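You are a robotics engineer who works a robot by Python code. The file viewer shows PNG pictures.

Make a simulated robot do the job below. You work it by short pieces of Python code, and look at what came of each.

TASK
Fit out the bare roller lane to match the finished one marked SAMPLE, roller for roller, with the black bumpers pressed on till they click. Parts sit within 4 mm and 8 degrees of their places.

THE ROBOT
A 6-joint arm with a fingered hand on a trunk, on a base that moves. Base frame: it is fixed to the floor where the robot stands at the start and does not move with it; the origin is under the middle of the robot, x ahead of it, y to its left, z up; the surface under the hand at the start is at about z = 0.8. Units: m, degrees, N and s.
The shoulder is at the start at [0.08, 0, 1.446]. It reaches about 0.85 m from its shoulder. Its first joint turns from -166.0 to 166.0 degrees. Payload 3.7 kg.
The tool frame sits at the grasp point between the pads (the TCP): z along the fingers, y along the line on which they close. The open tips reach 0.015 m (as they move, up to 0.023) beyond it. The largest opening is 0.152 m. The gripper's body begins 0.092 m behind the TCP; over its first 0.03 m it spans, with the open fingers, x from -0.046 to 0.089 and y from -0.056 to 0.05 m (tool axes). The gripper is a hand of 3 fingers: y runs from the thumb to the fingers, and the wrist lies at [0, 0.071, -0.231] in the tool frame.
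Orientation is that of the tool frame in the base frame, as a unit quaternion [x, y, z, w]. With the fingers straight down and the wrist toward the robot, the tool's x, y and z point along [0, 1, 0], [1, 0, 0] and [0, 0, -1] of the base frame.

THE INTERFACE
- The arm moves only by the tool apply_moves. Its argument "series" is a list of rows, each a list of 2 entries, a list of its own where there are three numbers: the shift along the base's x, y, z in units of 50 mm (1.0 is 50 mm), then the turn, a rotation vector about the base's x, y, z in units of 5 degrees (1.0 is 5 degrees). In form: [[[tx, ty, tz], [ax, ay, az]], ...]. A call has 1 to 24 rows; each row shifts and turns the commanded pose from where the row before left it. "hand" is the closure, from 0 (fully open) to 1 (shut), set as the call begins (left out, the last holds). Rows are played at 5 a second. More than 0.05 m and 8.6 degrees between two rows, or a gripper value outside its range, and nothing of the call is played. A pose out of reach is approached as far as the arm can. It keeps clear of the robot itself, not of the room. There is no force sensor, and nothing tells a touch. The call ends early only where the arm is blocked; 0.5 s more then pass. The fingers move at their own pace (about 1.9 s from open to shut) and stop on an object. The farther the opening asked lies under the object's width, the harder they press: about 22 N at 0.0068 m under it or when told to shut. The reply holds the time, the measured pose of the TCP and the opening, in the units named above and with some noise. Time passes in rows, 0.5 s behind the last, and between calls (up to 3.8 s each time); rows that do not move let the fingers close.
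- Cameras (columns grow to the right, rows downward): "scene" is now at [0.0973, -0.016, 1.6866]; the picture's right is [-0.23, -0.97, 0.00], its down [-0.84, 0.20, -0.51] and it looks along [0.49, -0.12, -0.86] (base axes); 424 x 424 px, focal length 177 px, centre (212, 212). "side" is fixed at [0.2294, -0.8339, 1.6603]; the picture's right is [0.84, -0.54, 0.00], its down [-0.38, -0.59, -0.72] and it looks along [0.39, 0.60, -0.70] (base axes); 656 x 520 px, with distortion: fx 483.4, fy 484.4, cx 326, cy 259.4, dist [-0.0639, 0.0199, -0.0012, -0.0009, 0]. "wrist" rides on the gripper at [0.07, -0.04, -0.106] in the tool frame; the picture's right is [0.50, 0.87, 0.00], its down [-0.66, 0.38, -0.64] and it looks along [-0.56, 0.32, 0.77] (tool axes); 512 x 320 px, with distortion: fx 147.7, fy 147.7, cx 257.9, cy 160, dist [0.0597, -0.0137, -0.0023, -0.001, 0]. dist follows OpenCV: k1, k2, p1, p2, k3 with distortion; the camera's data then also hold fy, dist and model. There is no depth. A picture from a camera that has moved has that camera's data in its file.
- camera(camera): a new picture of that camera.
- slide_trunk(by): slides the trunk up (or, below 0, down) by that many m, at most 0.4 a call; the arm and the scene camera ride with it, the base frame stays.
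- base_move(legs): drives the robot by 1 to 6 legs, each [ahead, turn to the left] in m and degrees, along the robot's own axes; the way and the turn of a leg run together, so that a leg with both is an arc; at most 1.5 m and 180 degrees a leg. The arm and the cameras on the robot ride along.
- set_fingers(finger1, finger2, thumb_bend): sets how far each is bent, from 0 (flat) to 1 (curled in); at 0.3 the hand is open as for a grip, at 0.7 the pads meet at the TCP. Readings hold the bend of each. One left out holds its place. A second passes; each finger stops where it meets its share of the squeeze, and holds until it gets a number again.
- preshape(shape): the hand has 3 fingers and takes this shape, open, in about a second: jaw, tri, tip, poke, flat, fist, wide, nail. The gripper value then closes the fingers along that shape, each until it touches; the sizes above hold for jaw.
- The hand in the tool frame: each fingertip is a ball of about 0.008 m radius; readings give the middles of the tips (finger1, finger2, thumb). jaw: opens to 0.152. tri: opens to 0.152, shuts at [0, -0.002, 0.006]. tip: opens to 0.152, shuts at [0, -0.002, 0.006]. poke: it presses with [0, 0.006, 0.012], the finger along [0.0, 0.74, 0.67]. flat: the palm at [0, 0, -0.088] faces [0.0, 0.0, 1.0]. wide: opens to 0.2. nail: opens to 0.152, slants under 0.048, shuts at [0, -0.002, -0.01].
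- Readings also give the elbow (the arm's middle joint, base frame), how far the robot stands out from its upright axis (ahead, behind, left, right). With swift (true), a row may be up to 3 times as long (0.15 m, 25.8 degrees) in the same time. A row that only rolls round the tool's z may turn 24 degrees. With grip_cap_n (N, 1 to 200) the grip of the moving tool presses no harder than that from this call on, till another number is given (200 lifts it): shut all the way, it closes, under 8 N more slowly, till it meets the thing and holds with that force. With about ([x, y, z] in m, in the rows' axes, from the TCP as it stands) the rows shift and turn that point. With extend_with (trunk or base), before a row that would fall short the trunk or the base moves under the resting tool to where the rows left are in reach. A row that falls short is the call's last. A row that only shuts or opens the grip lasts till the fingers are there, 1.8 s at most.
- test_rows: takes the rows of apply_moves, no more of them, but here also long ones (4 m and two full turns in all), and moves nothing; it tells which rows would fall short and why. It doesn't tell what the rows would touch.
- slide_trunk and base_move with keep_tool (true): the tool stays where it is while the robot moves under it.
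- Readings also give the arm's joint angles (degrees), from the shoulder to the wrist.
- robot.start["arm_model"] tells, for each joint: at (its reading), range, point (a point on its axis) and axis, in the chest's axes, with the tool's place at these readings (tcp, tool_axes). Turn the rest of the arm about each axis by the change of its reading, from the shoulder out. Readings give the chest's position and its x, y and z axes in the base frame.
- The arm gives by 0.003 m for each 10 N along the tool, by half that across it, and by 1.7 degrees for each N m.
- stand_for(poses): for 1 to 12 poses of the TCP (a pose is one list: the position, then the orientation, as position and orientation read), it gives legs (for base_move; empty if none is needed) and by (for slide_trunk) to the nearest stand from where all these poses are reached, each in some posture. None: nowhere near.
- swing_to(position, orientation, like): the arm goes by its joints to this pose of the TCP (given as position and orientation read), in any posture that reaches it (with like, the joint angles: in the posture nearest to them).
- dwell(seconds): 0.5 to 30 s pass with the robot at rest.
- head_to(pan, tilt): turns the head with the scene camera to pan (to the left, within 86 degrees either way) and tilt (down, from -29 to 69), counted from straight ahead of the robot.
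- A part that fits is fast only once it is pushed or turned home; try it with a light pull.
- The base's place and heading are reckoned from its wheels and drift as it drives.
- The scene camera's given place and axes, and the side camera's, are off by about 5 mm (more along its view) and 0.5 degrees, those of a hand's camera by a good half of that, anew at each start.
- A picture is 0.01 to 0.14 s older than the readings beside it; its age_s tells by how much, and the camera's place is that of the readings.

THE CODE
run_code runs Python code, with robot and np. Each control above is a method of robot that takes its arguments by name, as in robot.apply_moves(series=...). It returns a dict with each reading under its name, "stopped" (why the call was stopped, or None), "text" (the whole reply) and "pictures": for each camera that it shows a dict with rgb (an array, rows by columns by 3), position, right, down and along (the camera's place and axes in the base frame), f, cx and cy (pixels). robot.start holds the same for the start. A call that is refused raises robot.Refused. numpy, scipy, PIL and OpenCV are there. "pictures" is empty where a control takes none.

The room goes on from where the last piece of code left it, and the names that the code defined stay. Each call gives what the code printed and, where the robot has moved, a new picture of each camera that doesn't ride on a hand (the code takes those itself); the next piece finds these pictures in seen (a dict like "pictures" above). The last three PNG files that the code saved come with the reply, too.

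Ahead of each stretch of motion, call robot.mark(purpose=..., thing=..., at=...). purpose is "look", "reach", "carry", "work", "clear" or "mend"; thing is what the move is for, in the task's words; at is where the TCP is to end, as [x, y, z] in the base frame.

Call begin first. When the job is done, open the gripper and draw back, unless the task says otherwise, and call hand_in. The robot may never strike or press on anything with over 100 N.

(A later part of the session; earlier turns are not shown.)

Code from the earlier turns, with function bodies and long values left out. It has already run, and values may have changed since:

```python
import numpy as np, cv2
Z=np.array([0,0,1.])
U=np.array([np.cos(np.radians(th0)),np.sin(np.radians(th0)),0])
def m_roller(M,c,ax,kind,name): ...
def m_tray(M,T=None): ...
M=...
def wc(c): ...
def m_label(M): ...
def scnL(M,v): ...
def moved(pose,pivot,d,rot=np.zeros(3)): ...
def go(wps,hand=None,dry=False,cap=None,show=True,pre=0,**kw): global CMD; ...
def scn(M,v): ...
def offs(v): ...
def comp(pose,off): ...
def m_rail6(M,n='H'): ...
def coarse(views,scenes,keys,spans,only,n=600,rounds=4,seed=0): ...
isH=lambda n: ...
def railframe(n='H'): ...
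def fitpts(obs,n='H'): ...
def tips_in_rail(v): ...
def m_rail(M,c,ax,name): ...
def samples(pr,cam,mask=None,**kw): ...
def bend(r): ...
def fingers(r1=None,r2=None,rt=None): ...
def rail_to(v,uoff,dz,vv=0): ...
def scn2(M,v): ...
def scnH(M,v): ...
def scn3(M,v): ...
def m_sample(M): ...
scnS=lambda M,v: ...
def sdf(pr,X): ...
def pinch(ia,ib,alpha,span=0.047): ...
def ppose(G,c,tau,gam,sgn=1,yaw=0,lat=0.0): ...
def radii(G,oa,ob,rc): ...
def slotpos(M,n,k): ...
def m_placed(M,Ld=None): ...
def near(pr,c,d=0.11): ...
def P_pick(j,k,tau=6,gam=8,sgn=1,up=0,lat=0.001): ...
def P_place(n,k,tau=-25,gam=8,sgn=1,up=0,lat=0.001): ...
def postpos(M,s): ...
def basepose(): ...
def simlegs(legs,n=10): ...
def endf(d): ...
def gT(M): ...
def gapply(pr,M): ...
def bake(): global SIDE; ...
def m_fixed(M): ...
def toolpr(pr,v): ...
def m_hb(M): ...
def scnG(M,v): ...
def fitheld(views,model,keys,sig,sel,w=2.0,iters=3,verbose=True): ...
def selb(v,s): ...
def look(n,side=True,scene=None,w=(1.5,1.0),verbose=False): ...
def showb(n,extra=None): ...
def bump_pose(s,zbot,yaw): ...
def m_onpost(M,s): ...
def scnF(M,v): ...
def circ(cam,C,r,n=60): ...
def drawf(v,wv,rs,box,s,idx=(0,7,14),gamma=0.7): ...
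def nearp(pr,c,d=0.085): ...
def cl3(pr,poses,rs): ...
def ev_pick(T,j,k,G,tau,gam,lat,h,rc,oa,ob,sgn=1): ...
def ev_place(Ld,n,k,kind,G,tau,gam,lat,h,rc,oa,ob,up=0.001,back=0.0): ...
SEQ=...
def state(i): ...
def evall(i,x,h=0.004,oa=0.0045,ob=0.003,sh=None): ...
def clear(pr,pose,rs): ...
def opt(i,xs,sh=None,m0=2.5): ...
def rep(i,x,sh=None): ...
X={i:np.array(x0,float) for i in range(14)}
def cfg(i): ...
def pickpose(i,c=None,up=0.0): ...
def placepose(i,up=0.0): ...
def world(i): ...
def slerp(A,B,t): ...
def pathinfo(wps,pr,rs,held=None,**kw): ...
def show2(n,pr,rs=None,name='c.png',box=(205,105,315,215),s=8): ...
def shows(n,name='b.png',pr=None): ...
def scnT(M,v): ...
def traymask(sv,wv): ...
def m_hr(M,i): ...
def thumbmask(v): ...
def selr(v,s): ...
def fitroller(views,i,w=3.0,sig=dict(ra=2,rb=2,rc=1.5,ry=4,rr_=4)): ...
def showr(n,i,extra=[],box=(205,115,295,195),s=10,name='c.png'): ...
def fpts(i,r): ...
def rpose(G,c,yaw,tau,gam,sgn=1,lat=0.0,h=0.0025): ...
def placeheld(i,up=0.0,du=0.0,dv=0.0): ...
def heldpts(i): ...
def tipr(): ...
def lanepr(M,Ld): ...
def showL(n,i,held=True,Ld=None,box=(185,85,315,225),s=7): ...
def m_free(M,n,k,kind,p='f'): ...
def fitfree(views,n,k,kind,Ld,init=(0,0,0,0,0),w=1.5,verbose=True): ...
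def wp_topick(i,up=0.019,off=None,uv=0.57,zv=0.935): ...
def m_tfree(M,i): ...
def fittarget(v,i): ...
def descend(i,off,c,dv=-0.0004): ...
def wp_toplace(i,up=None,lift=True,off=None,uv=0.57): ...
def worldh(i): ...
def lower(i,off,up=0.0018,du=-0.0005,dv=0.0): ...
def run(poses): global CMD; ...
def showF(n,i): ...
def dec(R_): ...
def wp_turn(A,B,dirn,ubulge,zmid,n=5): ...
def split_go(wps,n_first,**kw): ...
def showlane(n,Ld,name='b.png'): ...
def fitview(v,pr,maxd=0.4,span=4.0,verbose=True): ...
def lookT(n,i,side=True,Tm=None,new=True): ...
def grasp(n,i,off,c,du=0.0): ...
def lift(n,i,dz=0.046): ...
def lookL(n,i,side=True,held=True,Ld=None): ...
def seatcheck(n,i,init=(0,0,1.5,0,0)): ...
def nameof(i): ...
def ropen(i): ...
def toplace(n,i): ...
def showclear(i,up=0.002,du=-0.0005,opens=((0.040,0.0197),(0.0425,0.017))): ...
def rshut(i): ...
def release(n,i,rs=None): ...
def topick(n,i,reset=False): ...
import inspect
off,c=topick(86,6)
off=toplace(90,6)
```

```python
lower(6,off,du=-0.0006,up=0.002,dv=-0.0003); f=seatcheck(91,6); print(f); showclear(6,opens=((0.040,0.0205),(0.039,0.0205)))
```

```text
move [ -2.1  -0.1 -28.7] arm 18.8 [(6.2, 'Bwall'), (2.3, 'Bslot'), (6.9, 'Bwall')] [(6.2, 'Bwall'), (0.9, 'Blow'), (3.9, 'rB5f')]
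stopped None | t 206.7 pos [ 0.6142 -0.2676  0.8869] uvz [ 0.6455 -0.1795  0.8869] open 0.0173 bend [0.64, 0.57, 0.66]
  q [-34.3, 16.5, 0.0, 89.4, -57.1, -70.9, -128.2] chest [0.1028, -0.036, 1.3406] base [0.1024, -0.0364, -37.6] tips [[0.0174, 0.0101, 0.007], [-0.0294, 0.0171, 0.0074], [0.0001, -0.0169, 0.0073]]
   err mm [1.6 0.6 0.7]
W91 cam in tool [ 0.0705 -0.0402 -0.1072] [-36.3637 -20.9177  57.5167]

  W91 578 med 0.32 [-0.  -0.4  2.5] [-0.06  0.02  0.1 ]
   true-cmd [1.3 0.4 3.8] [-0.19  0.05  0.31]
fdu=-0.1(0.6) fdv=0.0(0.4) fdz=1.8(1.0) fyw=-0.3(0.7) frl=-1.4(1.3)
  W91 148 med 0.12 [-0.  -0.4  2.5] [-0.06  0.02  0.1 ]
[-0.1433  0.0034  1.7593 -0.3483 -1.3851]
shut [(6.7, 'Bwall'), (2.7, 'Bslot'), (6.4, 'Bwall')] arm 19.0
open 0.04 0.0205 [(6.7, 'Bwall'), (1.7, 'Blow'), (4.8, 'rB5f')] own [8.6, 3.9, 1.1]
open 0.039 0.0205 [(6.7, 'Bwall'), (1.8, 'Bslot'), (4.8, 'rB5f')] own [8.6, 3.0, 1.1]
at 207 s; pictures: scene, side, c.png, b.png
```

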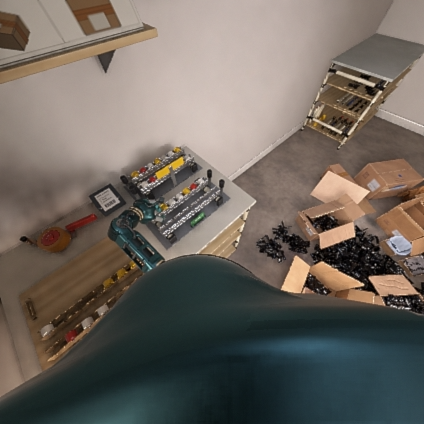

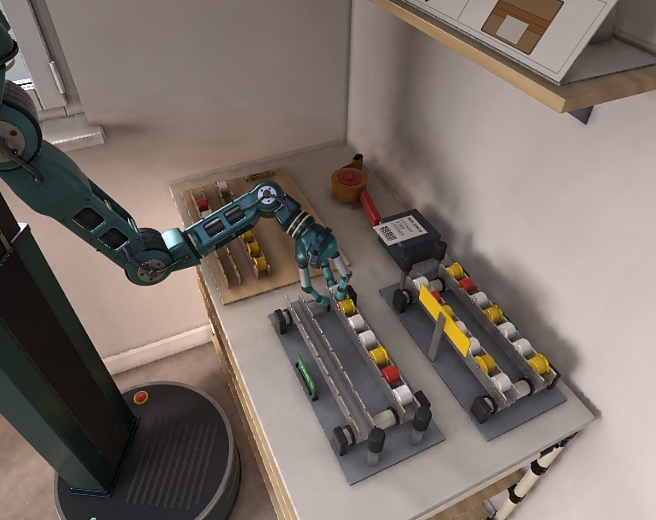

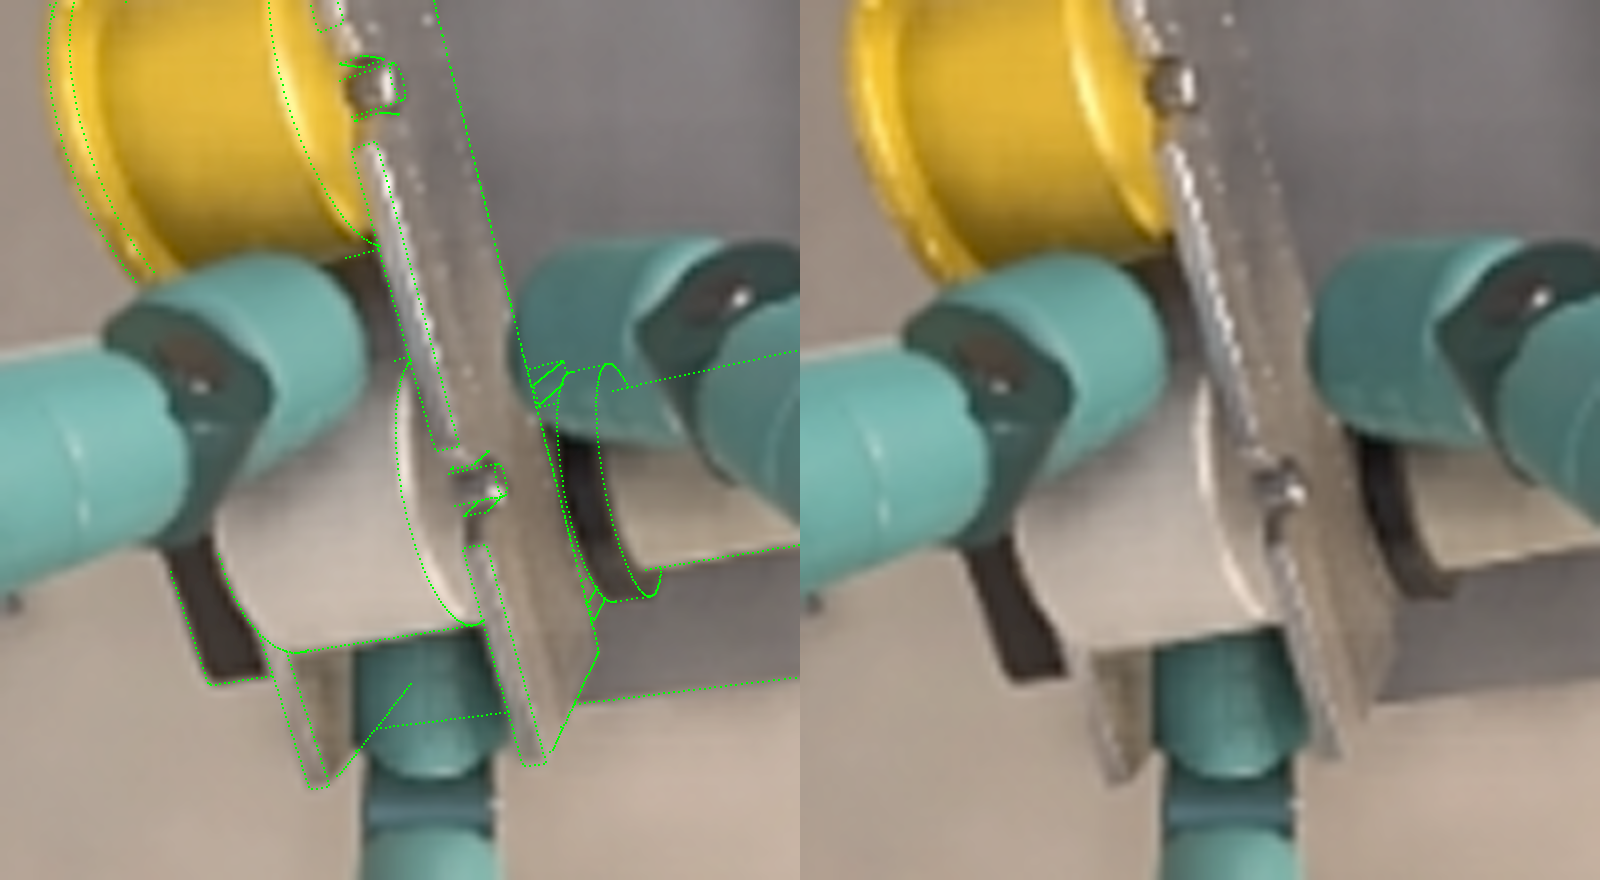

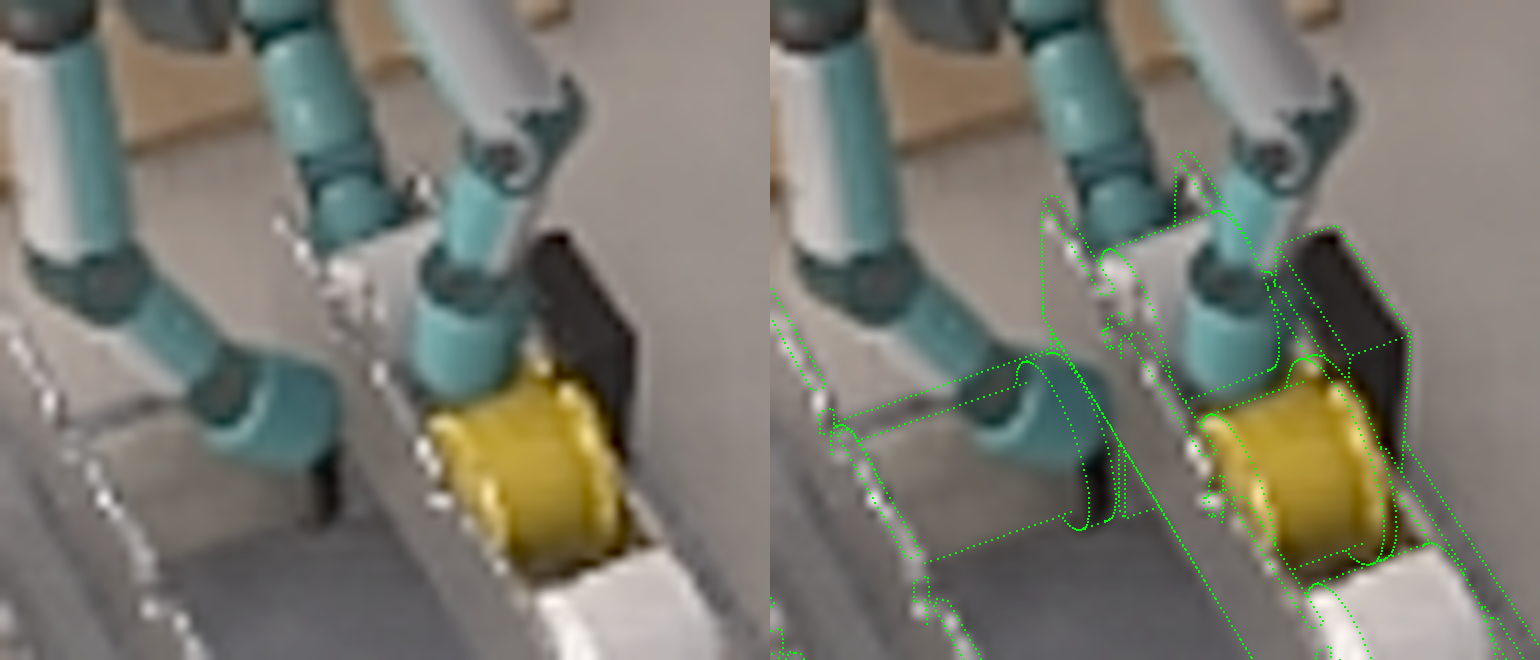

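```python
for i in range(7,14):
    print(i,SEQ[i],np.round(X[i],2)); rep(i,X[i]); print('    open',[None if a is None else round(a*1e3,1) for a in ropen(i)],'shut',[None if a is None else round(a*1e3,1) for a in rshut(i)])
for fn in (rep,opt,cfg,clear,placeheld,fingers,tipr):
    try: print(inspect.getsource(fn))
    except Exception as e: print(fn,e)
```

```text
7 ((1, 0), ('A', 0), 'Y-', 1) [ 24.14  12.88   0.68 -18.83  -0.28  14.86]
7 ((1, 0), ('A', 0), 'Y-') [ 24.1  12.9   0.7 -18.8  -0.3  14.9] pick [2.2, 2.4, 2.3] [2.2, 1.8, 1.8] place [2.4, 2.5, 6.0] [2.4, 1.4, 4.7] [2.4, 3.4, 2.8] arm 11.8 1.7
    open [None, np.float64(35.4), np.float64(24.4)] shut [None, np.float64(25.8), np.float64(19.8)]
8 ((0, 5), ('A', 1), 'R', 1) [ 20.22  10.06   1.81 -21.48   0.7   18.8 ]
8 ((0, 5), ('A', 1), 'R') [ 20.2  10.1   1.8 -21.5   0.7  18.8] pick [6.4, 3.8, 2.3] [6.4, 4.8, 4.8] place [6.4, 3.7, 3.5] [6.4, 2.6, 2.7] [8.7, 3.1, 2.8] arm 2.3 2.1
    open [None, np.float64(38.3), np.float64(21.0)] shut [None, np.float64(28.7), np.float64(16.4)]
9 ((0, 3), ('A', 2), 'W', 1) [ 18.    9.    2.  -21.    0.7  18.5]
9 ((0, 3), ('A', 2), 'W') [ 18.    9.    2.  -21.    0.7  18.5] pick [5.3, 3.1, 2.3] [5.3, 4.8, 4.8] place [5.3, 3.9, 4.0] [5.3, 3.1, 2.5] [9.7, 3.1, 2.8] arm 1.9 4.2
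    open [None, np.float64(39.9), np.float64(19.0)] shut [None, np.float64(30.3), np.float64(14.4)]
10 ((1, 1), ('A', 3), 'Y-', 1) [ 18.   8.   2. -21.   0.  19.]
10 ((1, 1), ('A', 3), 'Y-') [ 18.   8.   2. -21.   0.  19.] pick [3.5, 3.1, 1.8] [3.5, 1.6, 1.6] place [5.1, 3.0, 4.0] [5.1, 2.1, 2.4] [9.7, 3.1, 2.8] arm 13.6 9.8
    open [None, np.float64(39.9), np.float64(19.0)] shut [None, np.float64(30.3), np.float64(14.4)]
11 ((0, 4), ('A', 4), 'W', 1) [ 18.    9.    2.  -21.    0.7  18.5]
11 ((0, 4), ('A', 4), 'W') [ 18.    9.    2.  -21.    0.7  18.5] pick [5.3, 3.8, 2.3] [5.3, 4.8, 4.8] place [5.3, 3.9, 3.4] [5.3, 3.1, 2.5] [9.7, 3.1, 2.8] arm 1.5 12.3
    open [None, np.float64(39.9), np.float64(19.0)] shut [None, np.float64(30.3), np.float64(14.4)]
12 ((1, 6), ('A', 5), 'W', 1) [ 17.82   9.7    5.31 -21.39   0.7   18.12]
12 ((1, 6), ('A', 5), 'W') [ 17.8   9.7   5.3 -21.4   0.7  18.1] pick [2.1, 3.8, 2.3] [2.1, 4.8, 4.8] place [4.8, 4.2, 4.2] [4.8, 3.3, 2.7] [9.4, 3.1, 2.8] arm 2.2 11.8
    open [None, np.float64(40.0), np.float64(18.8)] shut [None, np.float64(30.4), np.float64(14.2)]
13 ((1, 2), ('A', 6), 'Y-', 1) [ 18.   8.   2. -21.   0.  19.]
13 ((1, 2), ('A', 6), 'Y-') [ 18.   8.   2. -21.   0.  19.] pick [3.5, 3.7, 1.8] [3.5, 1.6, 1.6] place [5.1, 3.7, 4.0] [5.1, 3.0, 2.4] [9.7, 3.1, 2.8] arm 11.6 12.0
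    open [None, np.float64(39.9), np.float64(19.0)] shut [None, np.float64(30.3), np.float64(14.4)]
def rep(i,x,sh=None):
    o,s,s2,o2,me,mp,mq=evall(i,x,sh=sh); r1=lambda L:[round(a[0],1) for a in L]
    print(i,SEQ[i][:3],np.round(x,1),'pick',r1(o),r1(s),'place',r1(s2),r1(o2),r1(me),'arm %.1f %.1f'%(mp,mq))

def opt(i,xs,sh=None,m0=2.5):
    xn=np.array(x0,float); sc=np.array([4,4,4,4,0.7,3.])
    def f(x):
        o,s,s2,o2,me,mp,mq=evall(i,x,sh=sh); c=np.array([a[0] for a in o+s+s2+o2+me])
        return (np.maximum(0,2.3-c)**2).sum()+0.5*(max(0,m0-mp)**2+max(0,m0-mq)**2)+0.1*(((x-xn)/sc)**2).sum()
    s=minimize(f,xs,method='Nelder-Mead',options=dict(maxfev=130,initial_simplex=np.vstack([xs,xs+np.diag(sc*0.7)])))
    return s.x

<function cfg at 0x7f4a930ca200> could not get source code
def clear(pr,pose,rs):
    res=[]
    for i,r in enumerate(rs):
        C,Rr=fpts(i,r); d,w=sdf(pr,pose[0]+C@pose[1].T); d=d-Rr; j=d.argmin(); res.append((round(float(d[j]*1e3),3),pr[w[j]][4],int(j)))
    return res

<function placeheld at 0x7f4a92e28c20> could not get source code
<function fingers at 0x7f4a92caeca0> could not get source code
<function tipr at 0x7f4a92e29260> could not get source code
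at 207 s; pictures: none, as the robot has not moved
```

```python
import dis
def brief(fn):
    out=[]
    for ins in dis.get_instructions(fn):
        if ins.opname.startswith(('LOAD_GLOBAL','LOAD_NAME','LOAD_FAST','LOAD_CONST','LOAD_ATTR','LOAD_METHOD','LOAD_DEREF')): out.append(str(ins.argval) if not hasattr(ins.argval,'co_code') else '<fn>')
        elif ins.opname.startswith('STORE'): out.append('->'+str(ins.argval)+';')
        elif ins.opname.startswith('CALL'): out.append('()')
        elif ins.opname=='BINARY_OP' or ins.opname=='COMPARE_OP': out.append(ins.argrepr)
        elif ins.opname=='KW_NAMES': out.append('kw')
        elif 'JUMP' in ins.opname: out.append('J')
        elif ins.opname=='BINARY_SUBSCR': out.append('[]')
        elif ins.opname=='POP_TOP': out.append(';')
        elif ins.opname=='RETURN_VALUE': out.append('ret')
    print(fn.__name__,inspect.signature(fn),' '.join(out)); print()
for fn in (topick,fingers,release,grasp,lift,toplace,ropen): brief(fn)
```

```text
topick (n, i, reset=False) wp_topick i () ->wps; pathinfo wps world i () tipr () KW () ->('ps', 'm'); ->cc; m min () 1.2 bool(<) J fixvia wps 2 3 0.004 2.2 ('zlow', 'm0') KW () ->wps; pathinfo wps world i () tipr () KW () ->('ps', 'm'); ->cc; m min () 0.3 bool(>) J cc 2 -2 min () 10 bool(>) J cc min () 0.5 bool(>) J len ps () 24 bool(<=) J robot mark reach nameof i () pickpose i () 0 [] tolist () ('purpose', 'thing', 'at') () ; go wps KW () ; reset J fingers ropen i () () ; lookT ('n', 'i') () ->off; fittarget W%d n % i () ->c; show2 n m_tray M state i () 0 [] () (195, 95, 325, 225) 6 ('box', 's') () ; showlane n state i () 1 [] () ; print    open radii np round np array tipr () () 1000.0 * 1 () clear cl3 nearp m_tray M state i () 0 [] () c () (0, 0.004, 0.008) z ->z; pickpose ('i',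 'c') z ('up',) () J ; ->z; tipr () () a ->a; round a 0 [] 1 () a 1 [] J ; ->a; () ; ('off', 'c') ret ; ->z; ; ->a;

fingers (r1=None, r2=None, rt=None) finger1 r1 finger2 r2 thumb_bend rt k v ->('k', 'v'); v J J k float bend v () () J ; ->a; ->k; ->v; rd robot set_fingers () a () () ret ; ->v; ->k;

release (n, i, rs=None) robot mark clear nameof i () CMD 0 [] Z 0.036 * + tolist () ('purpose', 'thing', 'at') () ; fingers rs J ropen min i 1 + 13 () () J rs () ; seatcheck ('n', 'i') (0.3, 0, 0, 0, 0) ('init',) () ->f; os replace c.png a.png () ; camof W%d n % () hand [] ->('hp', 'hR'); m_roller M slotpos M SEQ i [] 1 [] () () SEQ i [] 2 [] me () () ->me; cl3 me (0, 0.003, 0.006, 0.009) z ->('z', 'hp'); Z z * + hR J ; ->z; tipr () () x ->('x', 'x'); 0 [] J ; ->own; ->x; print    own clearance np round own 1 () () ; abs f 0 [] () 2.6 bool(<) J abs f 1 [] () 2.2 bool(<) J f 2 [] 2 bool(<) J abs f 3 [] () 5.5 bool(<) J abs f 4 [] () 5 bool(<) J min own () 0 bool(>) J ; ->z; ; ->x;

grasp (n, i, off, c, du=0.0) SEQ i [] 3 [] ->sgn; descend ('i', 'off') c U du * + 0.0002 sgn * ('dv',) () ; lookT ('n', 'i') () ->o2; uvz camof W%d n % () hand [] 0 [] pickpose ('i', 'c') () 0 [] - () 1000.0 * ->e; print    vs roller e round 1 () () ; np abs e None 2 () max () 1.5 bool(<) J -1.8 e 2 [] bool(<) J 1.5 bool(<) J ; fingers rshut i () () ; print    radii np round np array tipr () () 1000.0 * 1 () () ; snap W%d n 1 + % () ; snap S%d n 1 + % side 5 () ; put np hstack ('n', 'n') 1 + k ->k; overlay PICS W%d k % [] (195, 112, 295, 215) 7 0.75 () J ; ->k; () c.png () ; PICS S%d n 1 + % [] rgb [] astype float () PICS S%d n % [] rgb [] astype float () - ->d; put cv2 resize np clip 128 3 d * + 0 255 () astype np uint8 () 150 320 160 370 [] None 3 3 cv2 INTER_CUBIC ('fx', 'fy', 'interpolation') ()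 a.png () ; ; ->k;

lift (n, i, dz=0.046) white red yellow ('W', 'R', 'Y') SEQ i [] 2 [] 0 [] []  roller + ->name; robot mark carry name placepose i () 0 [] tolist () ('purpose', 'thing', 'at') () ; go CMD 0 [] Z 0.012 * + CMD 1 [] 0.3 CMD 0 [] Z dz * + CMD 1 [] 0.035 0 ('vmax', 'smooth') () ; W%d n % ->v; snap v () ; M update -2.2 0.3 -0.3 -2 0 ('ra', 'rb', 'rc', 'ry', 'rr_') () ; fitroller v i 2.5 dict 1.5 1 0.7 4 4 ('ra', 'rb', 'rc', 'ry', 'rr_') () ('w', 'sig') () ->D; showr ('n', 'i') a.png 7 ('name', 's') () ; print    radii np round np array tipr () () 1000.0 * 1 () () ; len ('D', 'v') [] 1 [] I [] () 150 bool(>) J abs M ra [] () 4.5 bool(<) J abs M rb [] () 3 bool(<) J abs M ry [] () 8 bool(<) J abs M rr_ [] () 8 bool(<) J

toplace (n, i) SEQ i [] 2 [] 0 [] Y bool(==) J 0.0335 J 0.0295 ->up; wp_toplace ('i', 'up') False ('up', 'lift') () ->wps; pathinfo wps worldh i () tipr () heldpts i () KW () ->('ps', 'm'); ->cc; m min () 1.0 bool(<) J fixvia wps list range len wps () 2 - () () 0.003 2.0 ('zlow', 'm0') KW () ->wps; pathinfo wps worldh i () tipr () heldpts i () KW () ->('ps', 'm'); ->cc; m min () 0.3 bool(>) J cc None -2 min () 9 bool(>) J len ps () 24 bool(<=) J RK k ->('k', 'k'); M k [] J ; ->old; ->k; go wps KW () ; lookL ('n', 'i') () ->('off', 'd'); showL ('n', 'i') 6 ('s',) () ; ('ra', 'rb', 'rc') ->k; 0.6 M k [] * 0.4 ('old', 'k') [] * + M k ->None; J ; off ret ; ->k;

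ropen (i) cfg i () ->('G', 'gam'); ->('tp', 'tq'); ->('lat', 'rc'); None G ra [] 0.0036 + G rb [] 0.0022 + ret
at 207 s; pictures: none, as the robot has not moved
```

```python
f_=lambda L:[(round(a[0],1),a[1]) for a in L]
Qt=placeheld(6,0.002,du=-0.0005); pr=nearp(worldh(6),Qt[0]); me=m_roller(M,*slotpos(M,*SEQ[6][1]),SEQ[6][2],'me')
P7=pickpose(7); prT=nearp(m_tray(M,state(7)[0]),P7[0])
for rs in ([0.0203,0.040,0.0205],[0.0165,0.0375,0.023],[0.015,0.0375,0.023],[0.015,0.0365,0.0235],[0.0149,0.0354,0.0244],[0.0165,0.0354,0.0244],[0.018,0.0354,0.0244],[0.0135,0.0354,0.0244]):
    print(rs,'lane',f_(cl3(pr,[(Qt[0]+Z*z,Qt[1]) for z in (0,0.003,0.006,0.009)],rs)),'own',[round(x[0],1) for x in cl3(me,[(Qt[0]+Z*z,Qt[1]) for z in (0,0.003,0.006,0.009)],rs)],'pick',f_(cl3(prT,[(P7[0]+Z*z,P7[1]) for z in (0,0.004,0.008)],rs)))
print(cfg(7)[0])
```

```text
[0.0203, 0.04, 0.0205] lane [(6.9, 'Bwall:0'), (1.7, 'Blow:2'), (4.8, 'rB5f:0')] own [8.7, 3.9, 1.1] pick [(-2.8, 'twall:7'), (-0.1, 't11:3'), (-2.3, 't10:0')]
[0.0165, 0.0375, 0.023] lane [(3.2, 'Bwall:0'), (2.1, 'Bslot:3'), (3.2, 'rB5f:0')] own [5.6, 1.8, 3.0] pick [(0.2, 'twall:8'), (1.3, 't11:4'), (-0.2, 't10:0')]
[0.015, 0.0375, 0.023] lane [(1.7, 'Bwall:0'), (2.1, 'Bslot:3'), (3.2, 'rB5f:0')] own [4.4, 1.8, 3.0] pick [(1.4, 'twall:8'), (1.3, 't11:4'), (-0.2, 't10:0')]
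[0.015, 0.0365, 0.0235] lane [(1.7, 'Bwall:0'), (2.4, 'Bslot:3'), (3.0, 'rB5f:0')] own [4.4, 0.9, 3.4] pick [(1.4, 'twall:8'), (1.9, 't11:4'), (0.2, 't10:0')]
[0.0149, 0.0354, 0.0244] lane [(1.6, 'Bwall:0'), (2.5, 'Bslot:4'), (2.4, 'rB5f:0')] own [4.4, -0.0, 4.1] pick [(1.5, 'twall:8'), (2.4, 't10:0'), (0.9, 't10:0')]
[0.0165, 0.0354, 0.0244] lane [(3.2, 'Bwall:0'), (2.5, 'Bslot:4'), (2.4, 'rB5f:0')] own [5.6, -0.0, 4.1] pick [(0.2, 'twall:8'), (2.4, 't10:0'), (0.9, 't10:0')]
[0.018, 0.0354, 0.0244] lane [(4.7, 'Bwall:0'), (2.5, 'Bslot:4'), (2.4, 'rB5f:0')] own [6.8, -0.0, 4.1] pick [(-0.9, 'twall:8'), (2.4, 't10:0'), (0.9, 't10:0')]
[0.0135, 0.0354, 0.0244] lane [(0.3, 'Bwall:0'), (2.5, 'Bslot:4'), (2.4, 'rB5f:0')] own [3.4, -0.0, 4.1] pick [(1.0, 't10a:0'), (2.4, 't10:0'), (0.9, 't10:0')]
{'ia': 1, 'ib': 2, 'ic': 0, 'ra': np.float64(0.03178993356653598), 'rb': np.float64(0.02219938575285502), 'c': array([-0.0138, -0.0032,  0.006 ]), 'e': array([-0.5857,  0.8105,  0.    ]), 'n': array([0.8105, 0.5857, 0.    ]), 'alpha': np.float64(24.144260223902144), 'hand': np.float64(-1.0)}
at 207 s; pictures: none, as the robot has not moved
```

```python
release(92,6,rs=(None,0.0392,0.0205))
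```

```text
stopped None | t 207.8 pos [ 0.6142 -0.2675  0.8871] uvz [ 0.6455 -0.1794  0.8871] open 0.0214 bend [0.64, 0.53, 0.63]
  q [-34.3, 16.5, 0.0, 89.4, -57.0, -70.9, -128.3] chest [0.1027, -0.036, 1.3406] base [0.1024, -0.0363, -37.6] tips [[0.0174, 0.0101, 0.007], [-0.0347, 0.0202, 0.0056], [0.0, -0.0223, 0.0065]]
W92 cam in tool [ 0.0707 -0.0402 -0.1072] [-36.3835 -20.9515  57.5083]

  W92 560 med 0.36 [0.1 0.2 2.3] [-0.05  0.02  0.04]
   true-cmd [1.4 1.  3.9] [-0.16  0.04  0.26]
fdu=1.3(0.6) fdv=0.2(0.4) fdz=1.1(0.9) fyw=-2.7(0.8) frl=-5.7(1.3)
  W92 159 med 0.17 [0.1 0.2 2.3] [-0.05  0.02  0.04]
   own clearance [8.5 4.6 2.1]
Traceback (most recent call last):
  File "code153", line 1, in <module>
    release(92,6,rs=(None,0.0392,0.0205))
    ~~~~~~~^^^^^^^^^^^^^^^^^^^^^^^^^^^^^^
AssertionError
at 208 s; pictures: scene, side, a.png, b.png
```

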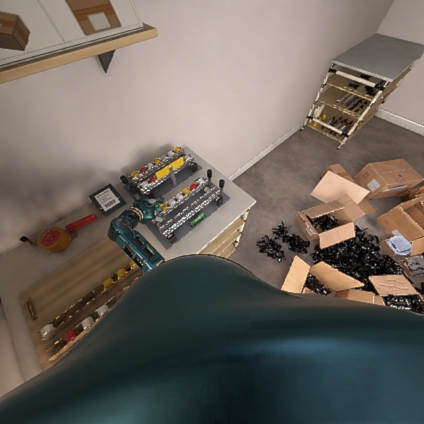

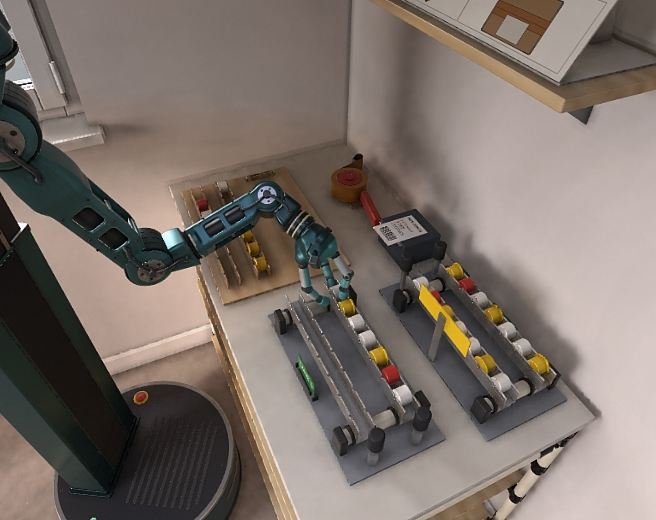

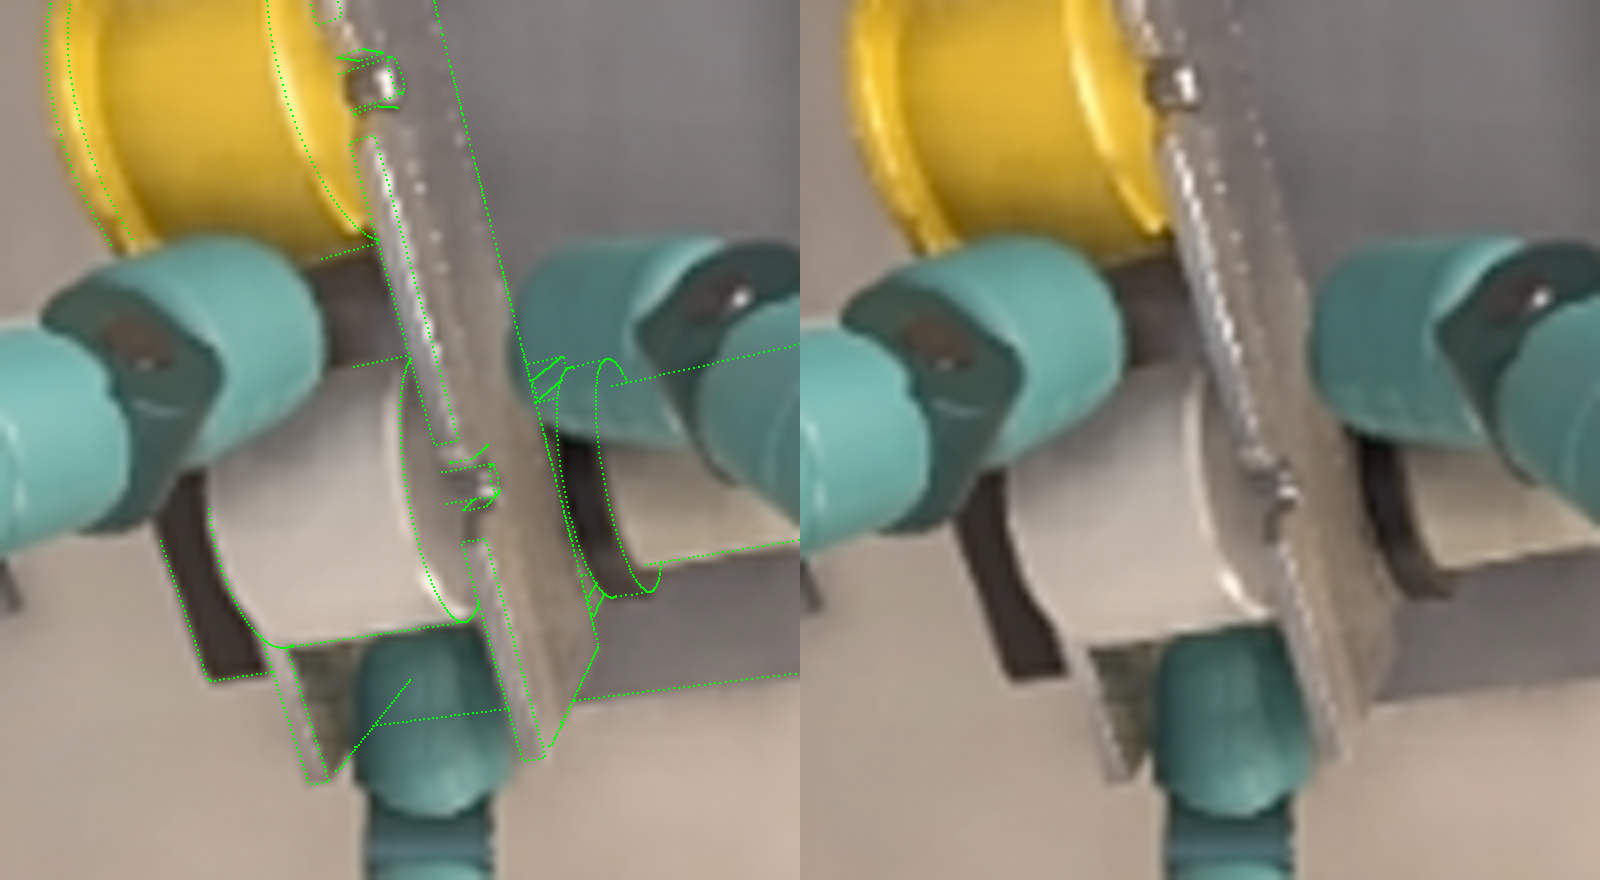

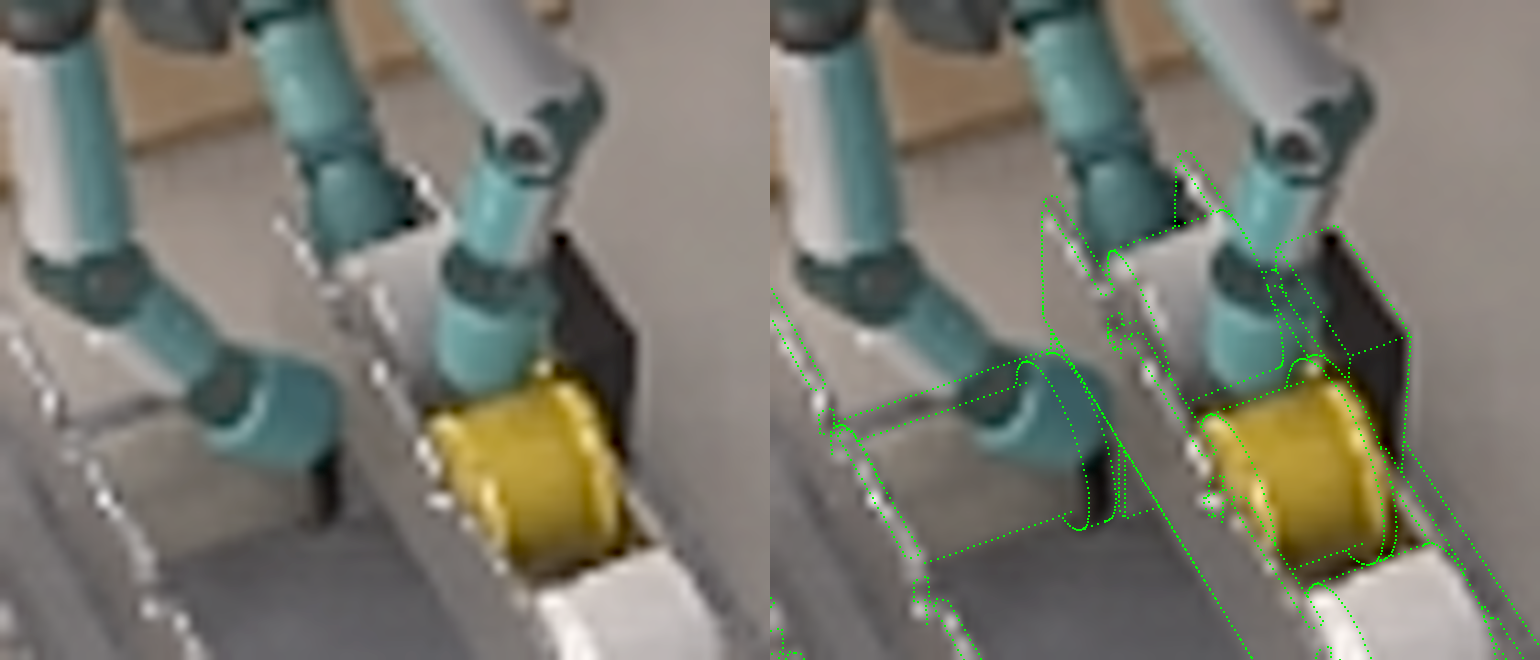

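```python
def ropen(i):
    G,gam,tp,tq,lat,rc=cfg(i)
    return (rc if abs(rc-tipr()[0])>0.0028 else None),G['ra']+0.0036,G['rb']+0.0022
print(cfg(7)[1:],ropen(7))
off,c=topick(93,7,reset=True)
```

```text
(np.float64(12.875469608438175), np.float64(0.6800542052244569), np.float64(-18.830619952886614), np.float64(-0.0002832357326227557), np.float64(0.01486215808504831)) (np.float64(0.01486215808504831), np.float64(0.035389933566535976), np.float64(0.02439938575285502))
   arm [19, 19, 20, 18, 16, 14, 13, 13, 12, 12, 12]
   clear [3, 12, 38, 48, 56, 63, 61, 38, 16, 9, 4]
   rows 11 q4 min 91 q6 min -97 max -72 q7 -135..-104 maxstep 7 elbow z 1.00
stopped None | t 210.5 pos [ 0.5314 -0.0563  0.8563] uvz [0.5341 0.0182 0.8563] open 0.0214 bend [0.64, 0.53, 0.63]
  q [-57.4, 2.0, 0.0, 111.2, -45.2, -93.1, -104.0] chest [0.1027, -0.036, 1.3407] base [0.1024, -0.0364, -37.6] tips [[0.0174, 0.0101, 0.007], [-0.0347, 0.0202, 0.0056], [0.0, -0.0223, 0.0065]]
   err mm [ 0.5 -0.6  1.7] deg [ 0.11 -0.11  0.1 ]
stopped None | t 211.4 pos [ 0.5315 -0.0562  0.856 ] uvz [0.5341 0.0183 0.856 ] open 0.0213 bend [0.66, 0.55, 0.61]
  q [-57.4, 2.0, 0.0, 111.1, -45.2, -93.0, -104.0] chest [0.1027, -0.036, 1.3406] base [0.1024, -0.0363, -37.6] tips [[0.0144, 0.0082, 0.0067], [-0.0319, 0.019, 0.0061], [0.0, -0.0262, 0.0054]]
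W93 cam in tool [ 0.0689 -0.0396 -0.1067] [-36.2219 -20.8335  57.3386]

  W93 536 med 0.38 [-1.3 -0.9  0.9] [ 0.   -0.07 -0.03]
   true-cmd [-0.6 -0.9  2.6] [ 0.07 -0.15  0.14]
   true-wanted [ 0.4  0.7 18.6] [ 0.07 -0.15  0.14]
fdu=0.3(0.2) fdv=-1.0(0.2) fyw=-2.4(0.7)
  W93 208 med 0.25 [-1.3 -0.9  0.9] [ 0.   -0.07 -0.03]
   open radii [16.6 37.1 26.2] clear [(0.4, 'twall:8'), (2.2, 'twall:2'), (2.9, 'twall:0')]
at 211 s; pictures: scene, side, c.png, b.png
```

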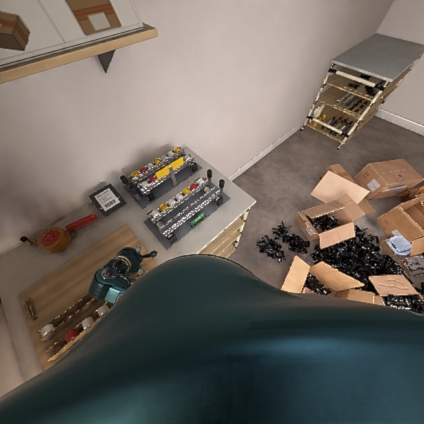

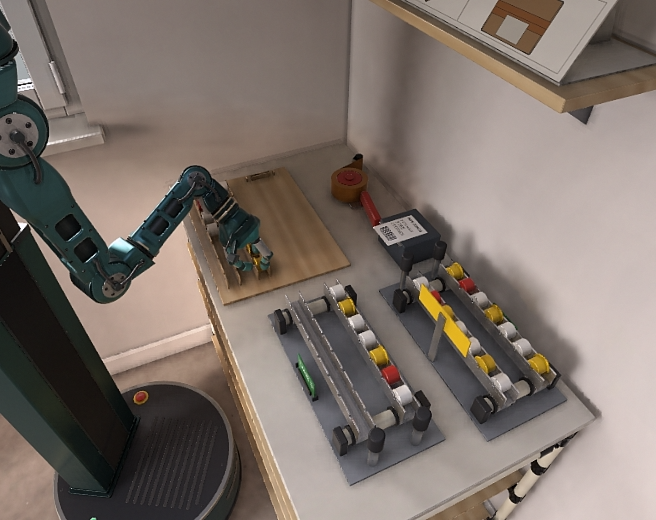

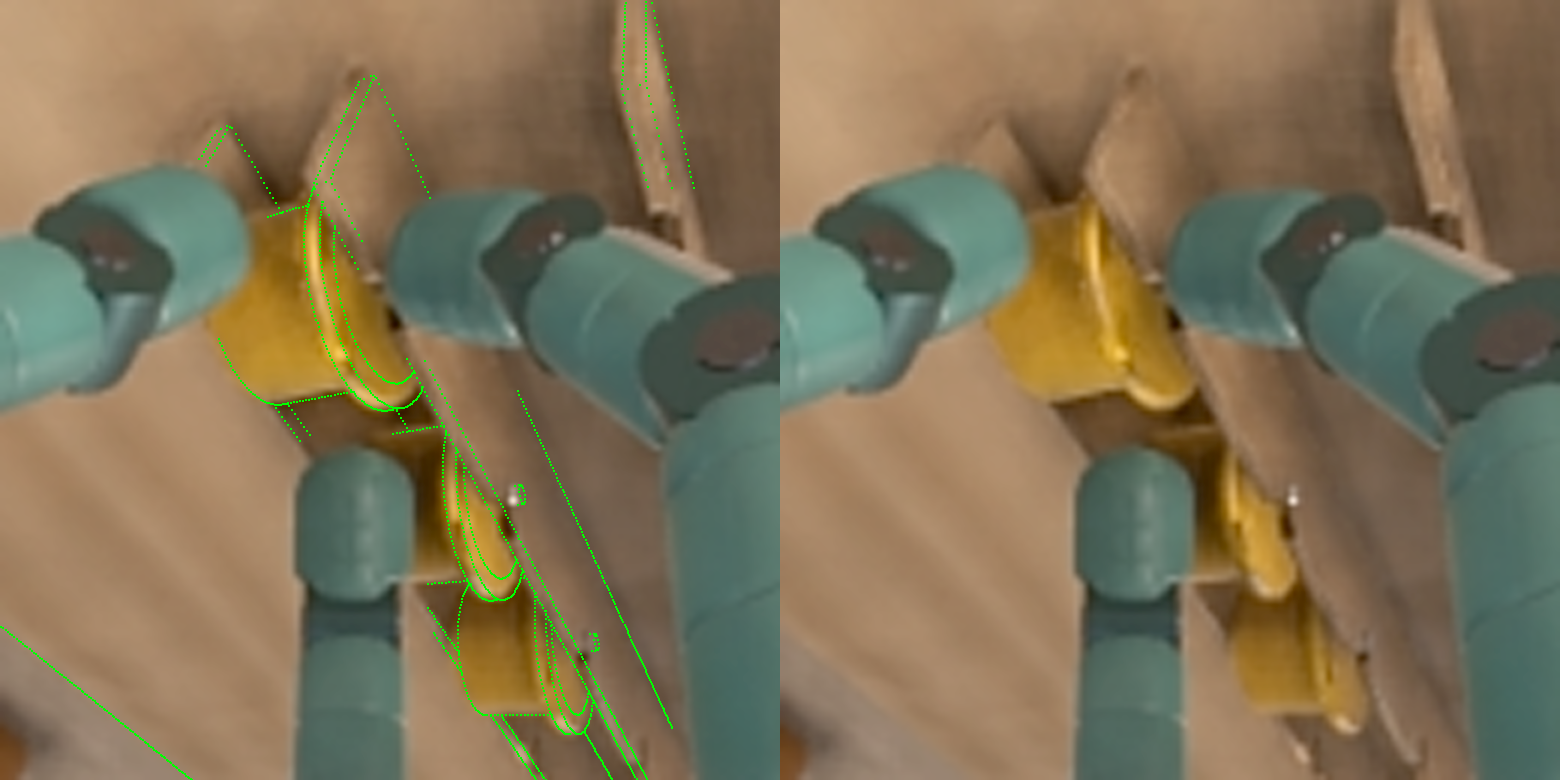

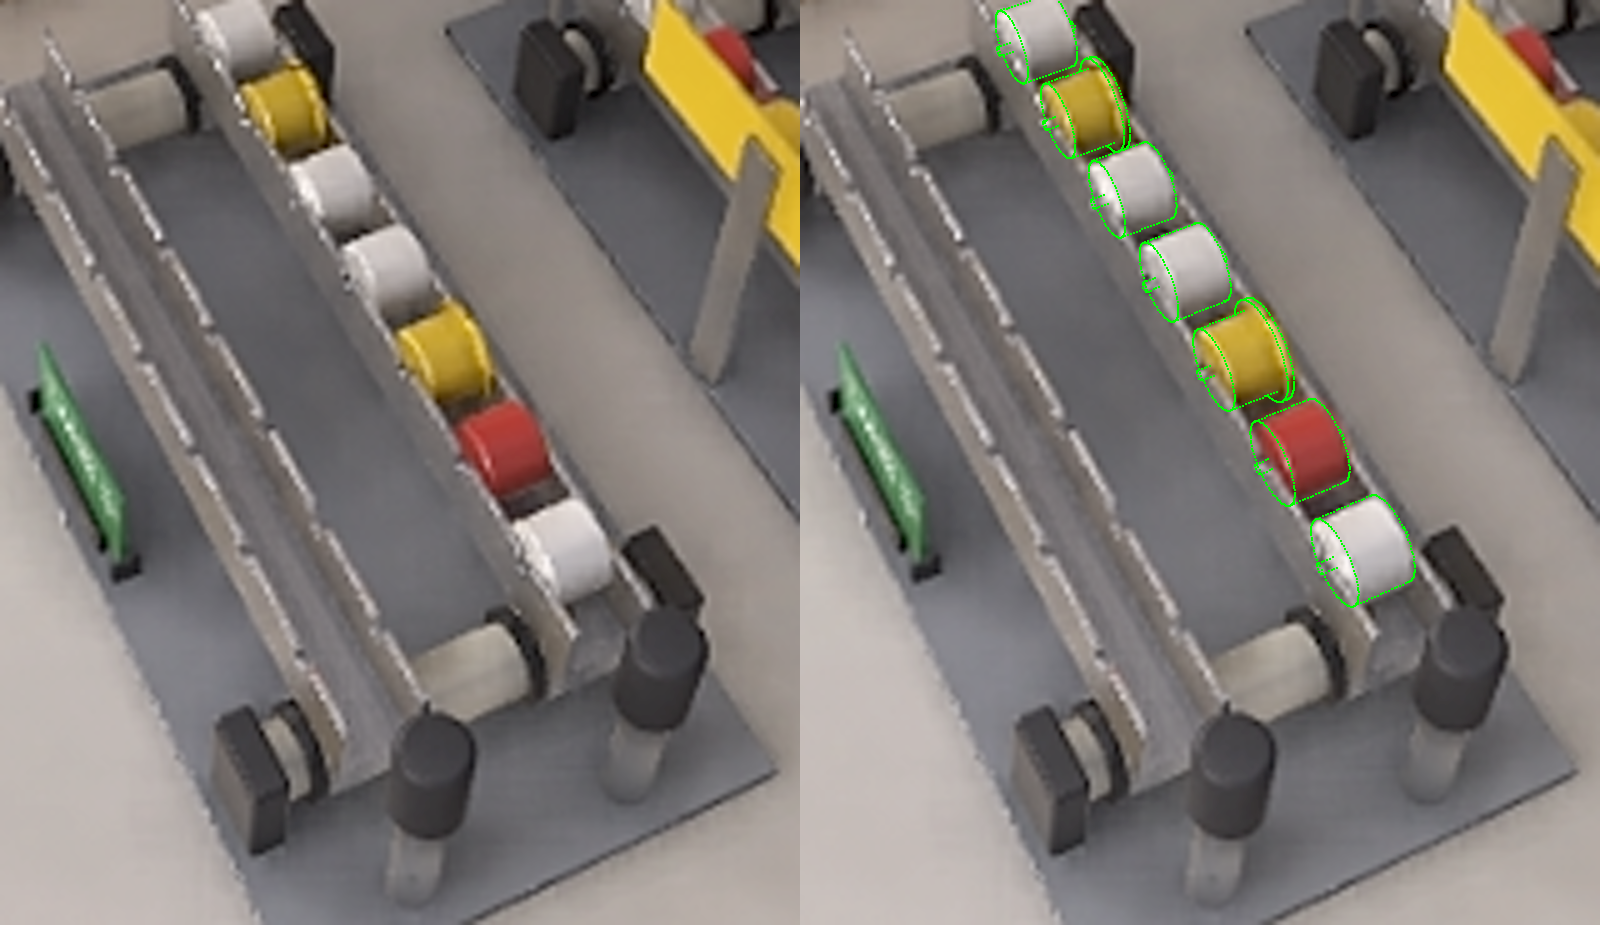

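```python
prT=nearp(m_tray(M,state(7)[0]),c)
for du in (0,0.0005,0.001,0.0015):
    cc=c+U*du
    print(du,f_(cl3(prT,[pickpose(7,cc,up=z) for z in (0,0.004,0.008)],tipr())),f_(cl3([p for p in prT if not p[4].startswith('t10') or p[4]=='t10f'],[pickpose(7,cc,up=z) for z in (0,0.004,0.008)],[tipr()[0],cfg(7)[0]['ra'],cfg(7)[0]['rb']])))
print(rshut(7), [p[4] for p in prT])
print([ (np.round(a,4),np.round(b,4)) for a,b in zip(*fpts(0,0.0166))])
```

```text
0 [(0.4, 'twall:8'), (2.2, 'twall:2'), (2.9, 'twall:0')] [(0.4, 'twall:8'), (1.8, 't10f:0'), (2.4, 't10f:0')]
0.0005 [(0.7, 'twall:8'), (1.7, 'twall:2'), (2.4, 'twall:0')] [(0.7, 'twall:8'), (2.3, 't10f:0'), (2.9, 't10f:0')]
0.001 [(1.1, 'twall:8'), (1.3, 'twall:2'), (1.9, 'twall:0')] [(1.1, 'twall:8'), (2.8, 't10f:0'), (3.3, 't10f:0')]
0.0015 [(1.5, 'twall:8'), (0.8, 'twall:2'), (1.5, 'twall:0')] [(1.5, 'twall:8'), (2.6, 'twall:2'), (3.1, 'twall:2')]
(None, np.float64(0.02578993356653598), np.float64(0.01979938575285502)) ['board', 'twall', 'twall', 'twall', 't10', 't10a', 't10f', 't11', 't11a', 't11f']
[(array([0.0128, 0.0095, 0.006 ]), np.float64(0.008)), (array([0.0149, 0.0107, 0.0034]), np.float64(0.0081)), (array([0.017 , 0.012 , 0.0008]), np.float64(0.0082)), (array([ 0.0192,  0.0132, -0.0018]), np.float64(0.0083)), (array([ 0.0213,  0.0144, -0.0045]), np.float64(0.0085)), (array([ 0.0234,  0.0156, -0.0071]), np.float64(0.0086)), (array([ 0.0255,  0.0169, -0.0097]), np.float64(0.0087)), (array([ 0.0277,  0.0181, -0.0123]), np.float64(0.0088)), (array([ 0.0294,  0.0191, -0.0165]), np.float64(0.009)), (array([ 0.0311,  0.0201, -0.0207]), np.float64(0.0091)), (array([ 0.0329,  0.0211, -0.0249]), np.float64(0.0093)), (array([ 0.0346,  0.0221, -0.0291]), np.float64(0.0095)), (array([ 0.0363,  0.0231, -0.0333]), np.float64(0.0097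)), (array([ 0.0381,  0.0241, -0.0374]), np.float64(0.0098)), (array([ 0.0398,  0.0251, -0.0416]), np.float64(0.01)), (array([ 0.0388,  0.0245, -0.0532]), np.float64(0.0105)), (array([ 0.0377,  0.0239, -0.0648]), np.float64(0.011)), (array([ 0.0367,  0.0233, -0.0764]), np.float64(0.0115))]
at 211 s; pictures: none, as the robot has not moved
```

```python
def rshut(i):
    G=cfg(i)[0]; return None,G['ra']-0.006,G['rb']-(0.0027 if SEQ[i][2][0]=='Y' else 0.0025)
c7=c+U*0.0006
grasp(94,7,off,c7)
```

```text
rows 3 q4 min 108 q6 min -92 max -90 q7 -104..-101 maxstep 2 elbow z 1.00
stopped None | t 212.5 pos [ 0.5331 -0.0588  0.837 ] uvz [0.5361 0.016  0.837 ] open 0.0197 bend [0.67, 0.55, 0.61]
  q [-56.9, 1.3, 0.0, 107.8, -44.9, -89.9, -101.6] chest [0.1028, -0.0362, 1.3407] base [0.1024, -0.0364, -37.6] tips [[0.0117, 0.0068, 0.0057], [-0.0319, 0.019, 0.0061], [0.0, -0.0262, 0.0054]]
   err mm [ 2.1 -1.4  1. ] deg [ 0.12 -0.15  0.35]
W94 cam in tool [ 0.0694 -0.0382 -0.1071] [-36.3223 -20.9966  57.5206]

  W94 464 med 0.40 [-1.2 -1.6  0.7] [ 0.05 -0.02 -0.04]
   true-cmd [ 0.5 -2.   2.2] [ 0.22 -0.19  0.27]
   true-wanted [ 2.  -1.8 -0.4] [ 0.16 -0.04  0.13]
   vs roller [ 1.1 -0.8 -0.4]
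stopped None | t 213.7 pos [ 0.5354 -0.0591  0.8377] uvz [0.5384 0.016  0.8377] open 0.0171 bend [0.65, 0.58, 0.64]
  q [-56.8, 1.5, 0.0, 107.8, -44.8, -89.9, -101.7] chest [0.1031, -0.0361, 1.3407] base [0.1024, -0.0364, -37.6] tips [[0.0149, 0.0081, 0.0063], [-0.0273, 0.0165, 0.0069], [0.0008, -0.0215, 0.0062]]
   radii [17.  31.9 21.5]
W95 cam in tool [ 0.0705 -0.0377 -0.1085] [-36.3377 -20.9256  57.4336]
at 214 s; pictures: scene, side, c.png, a.png
```

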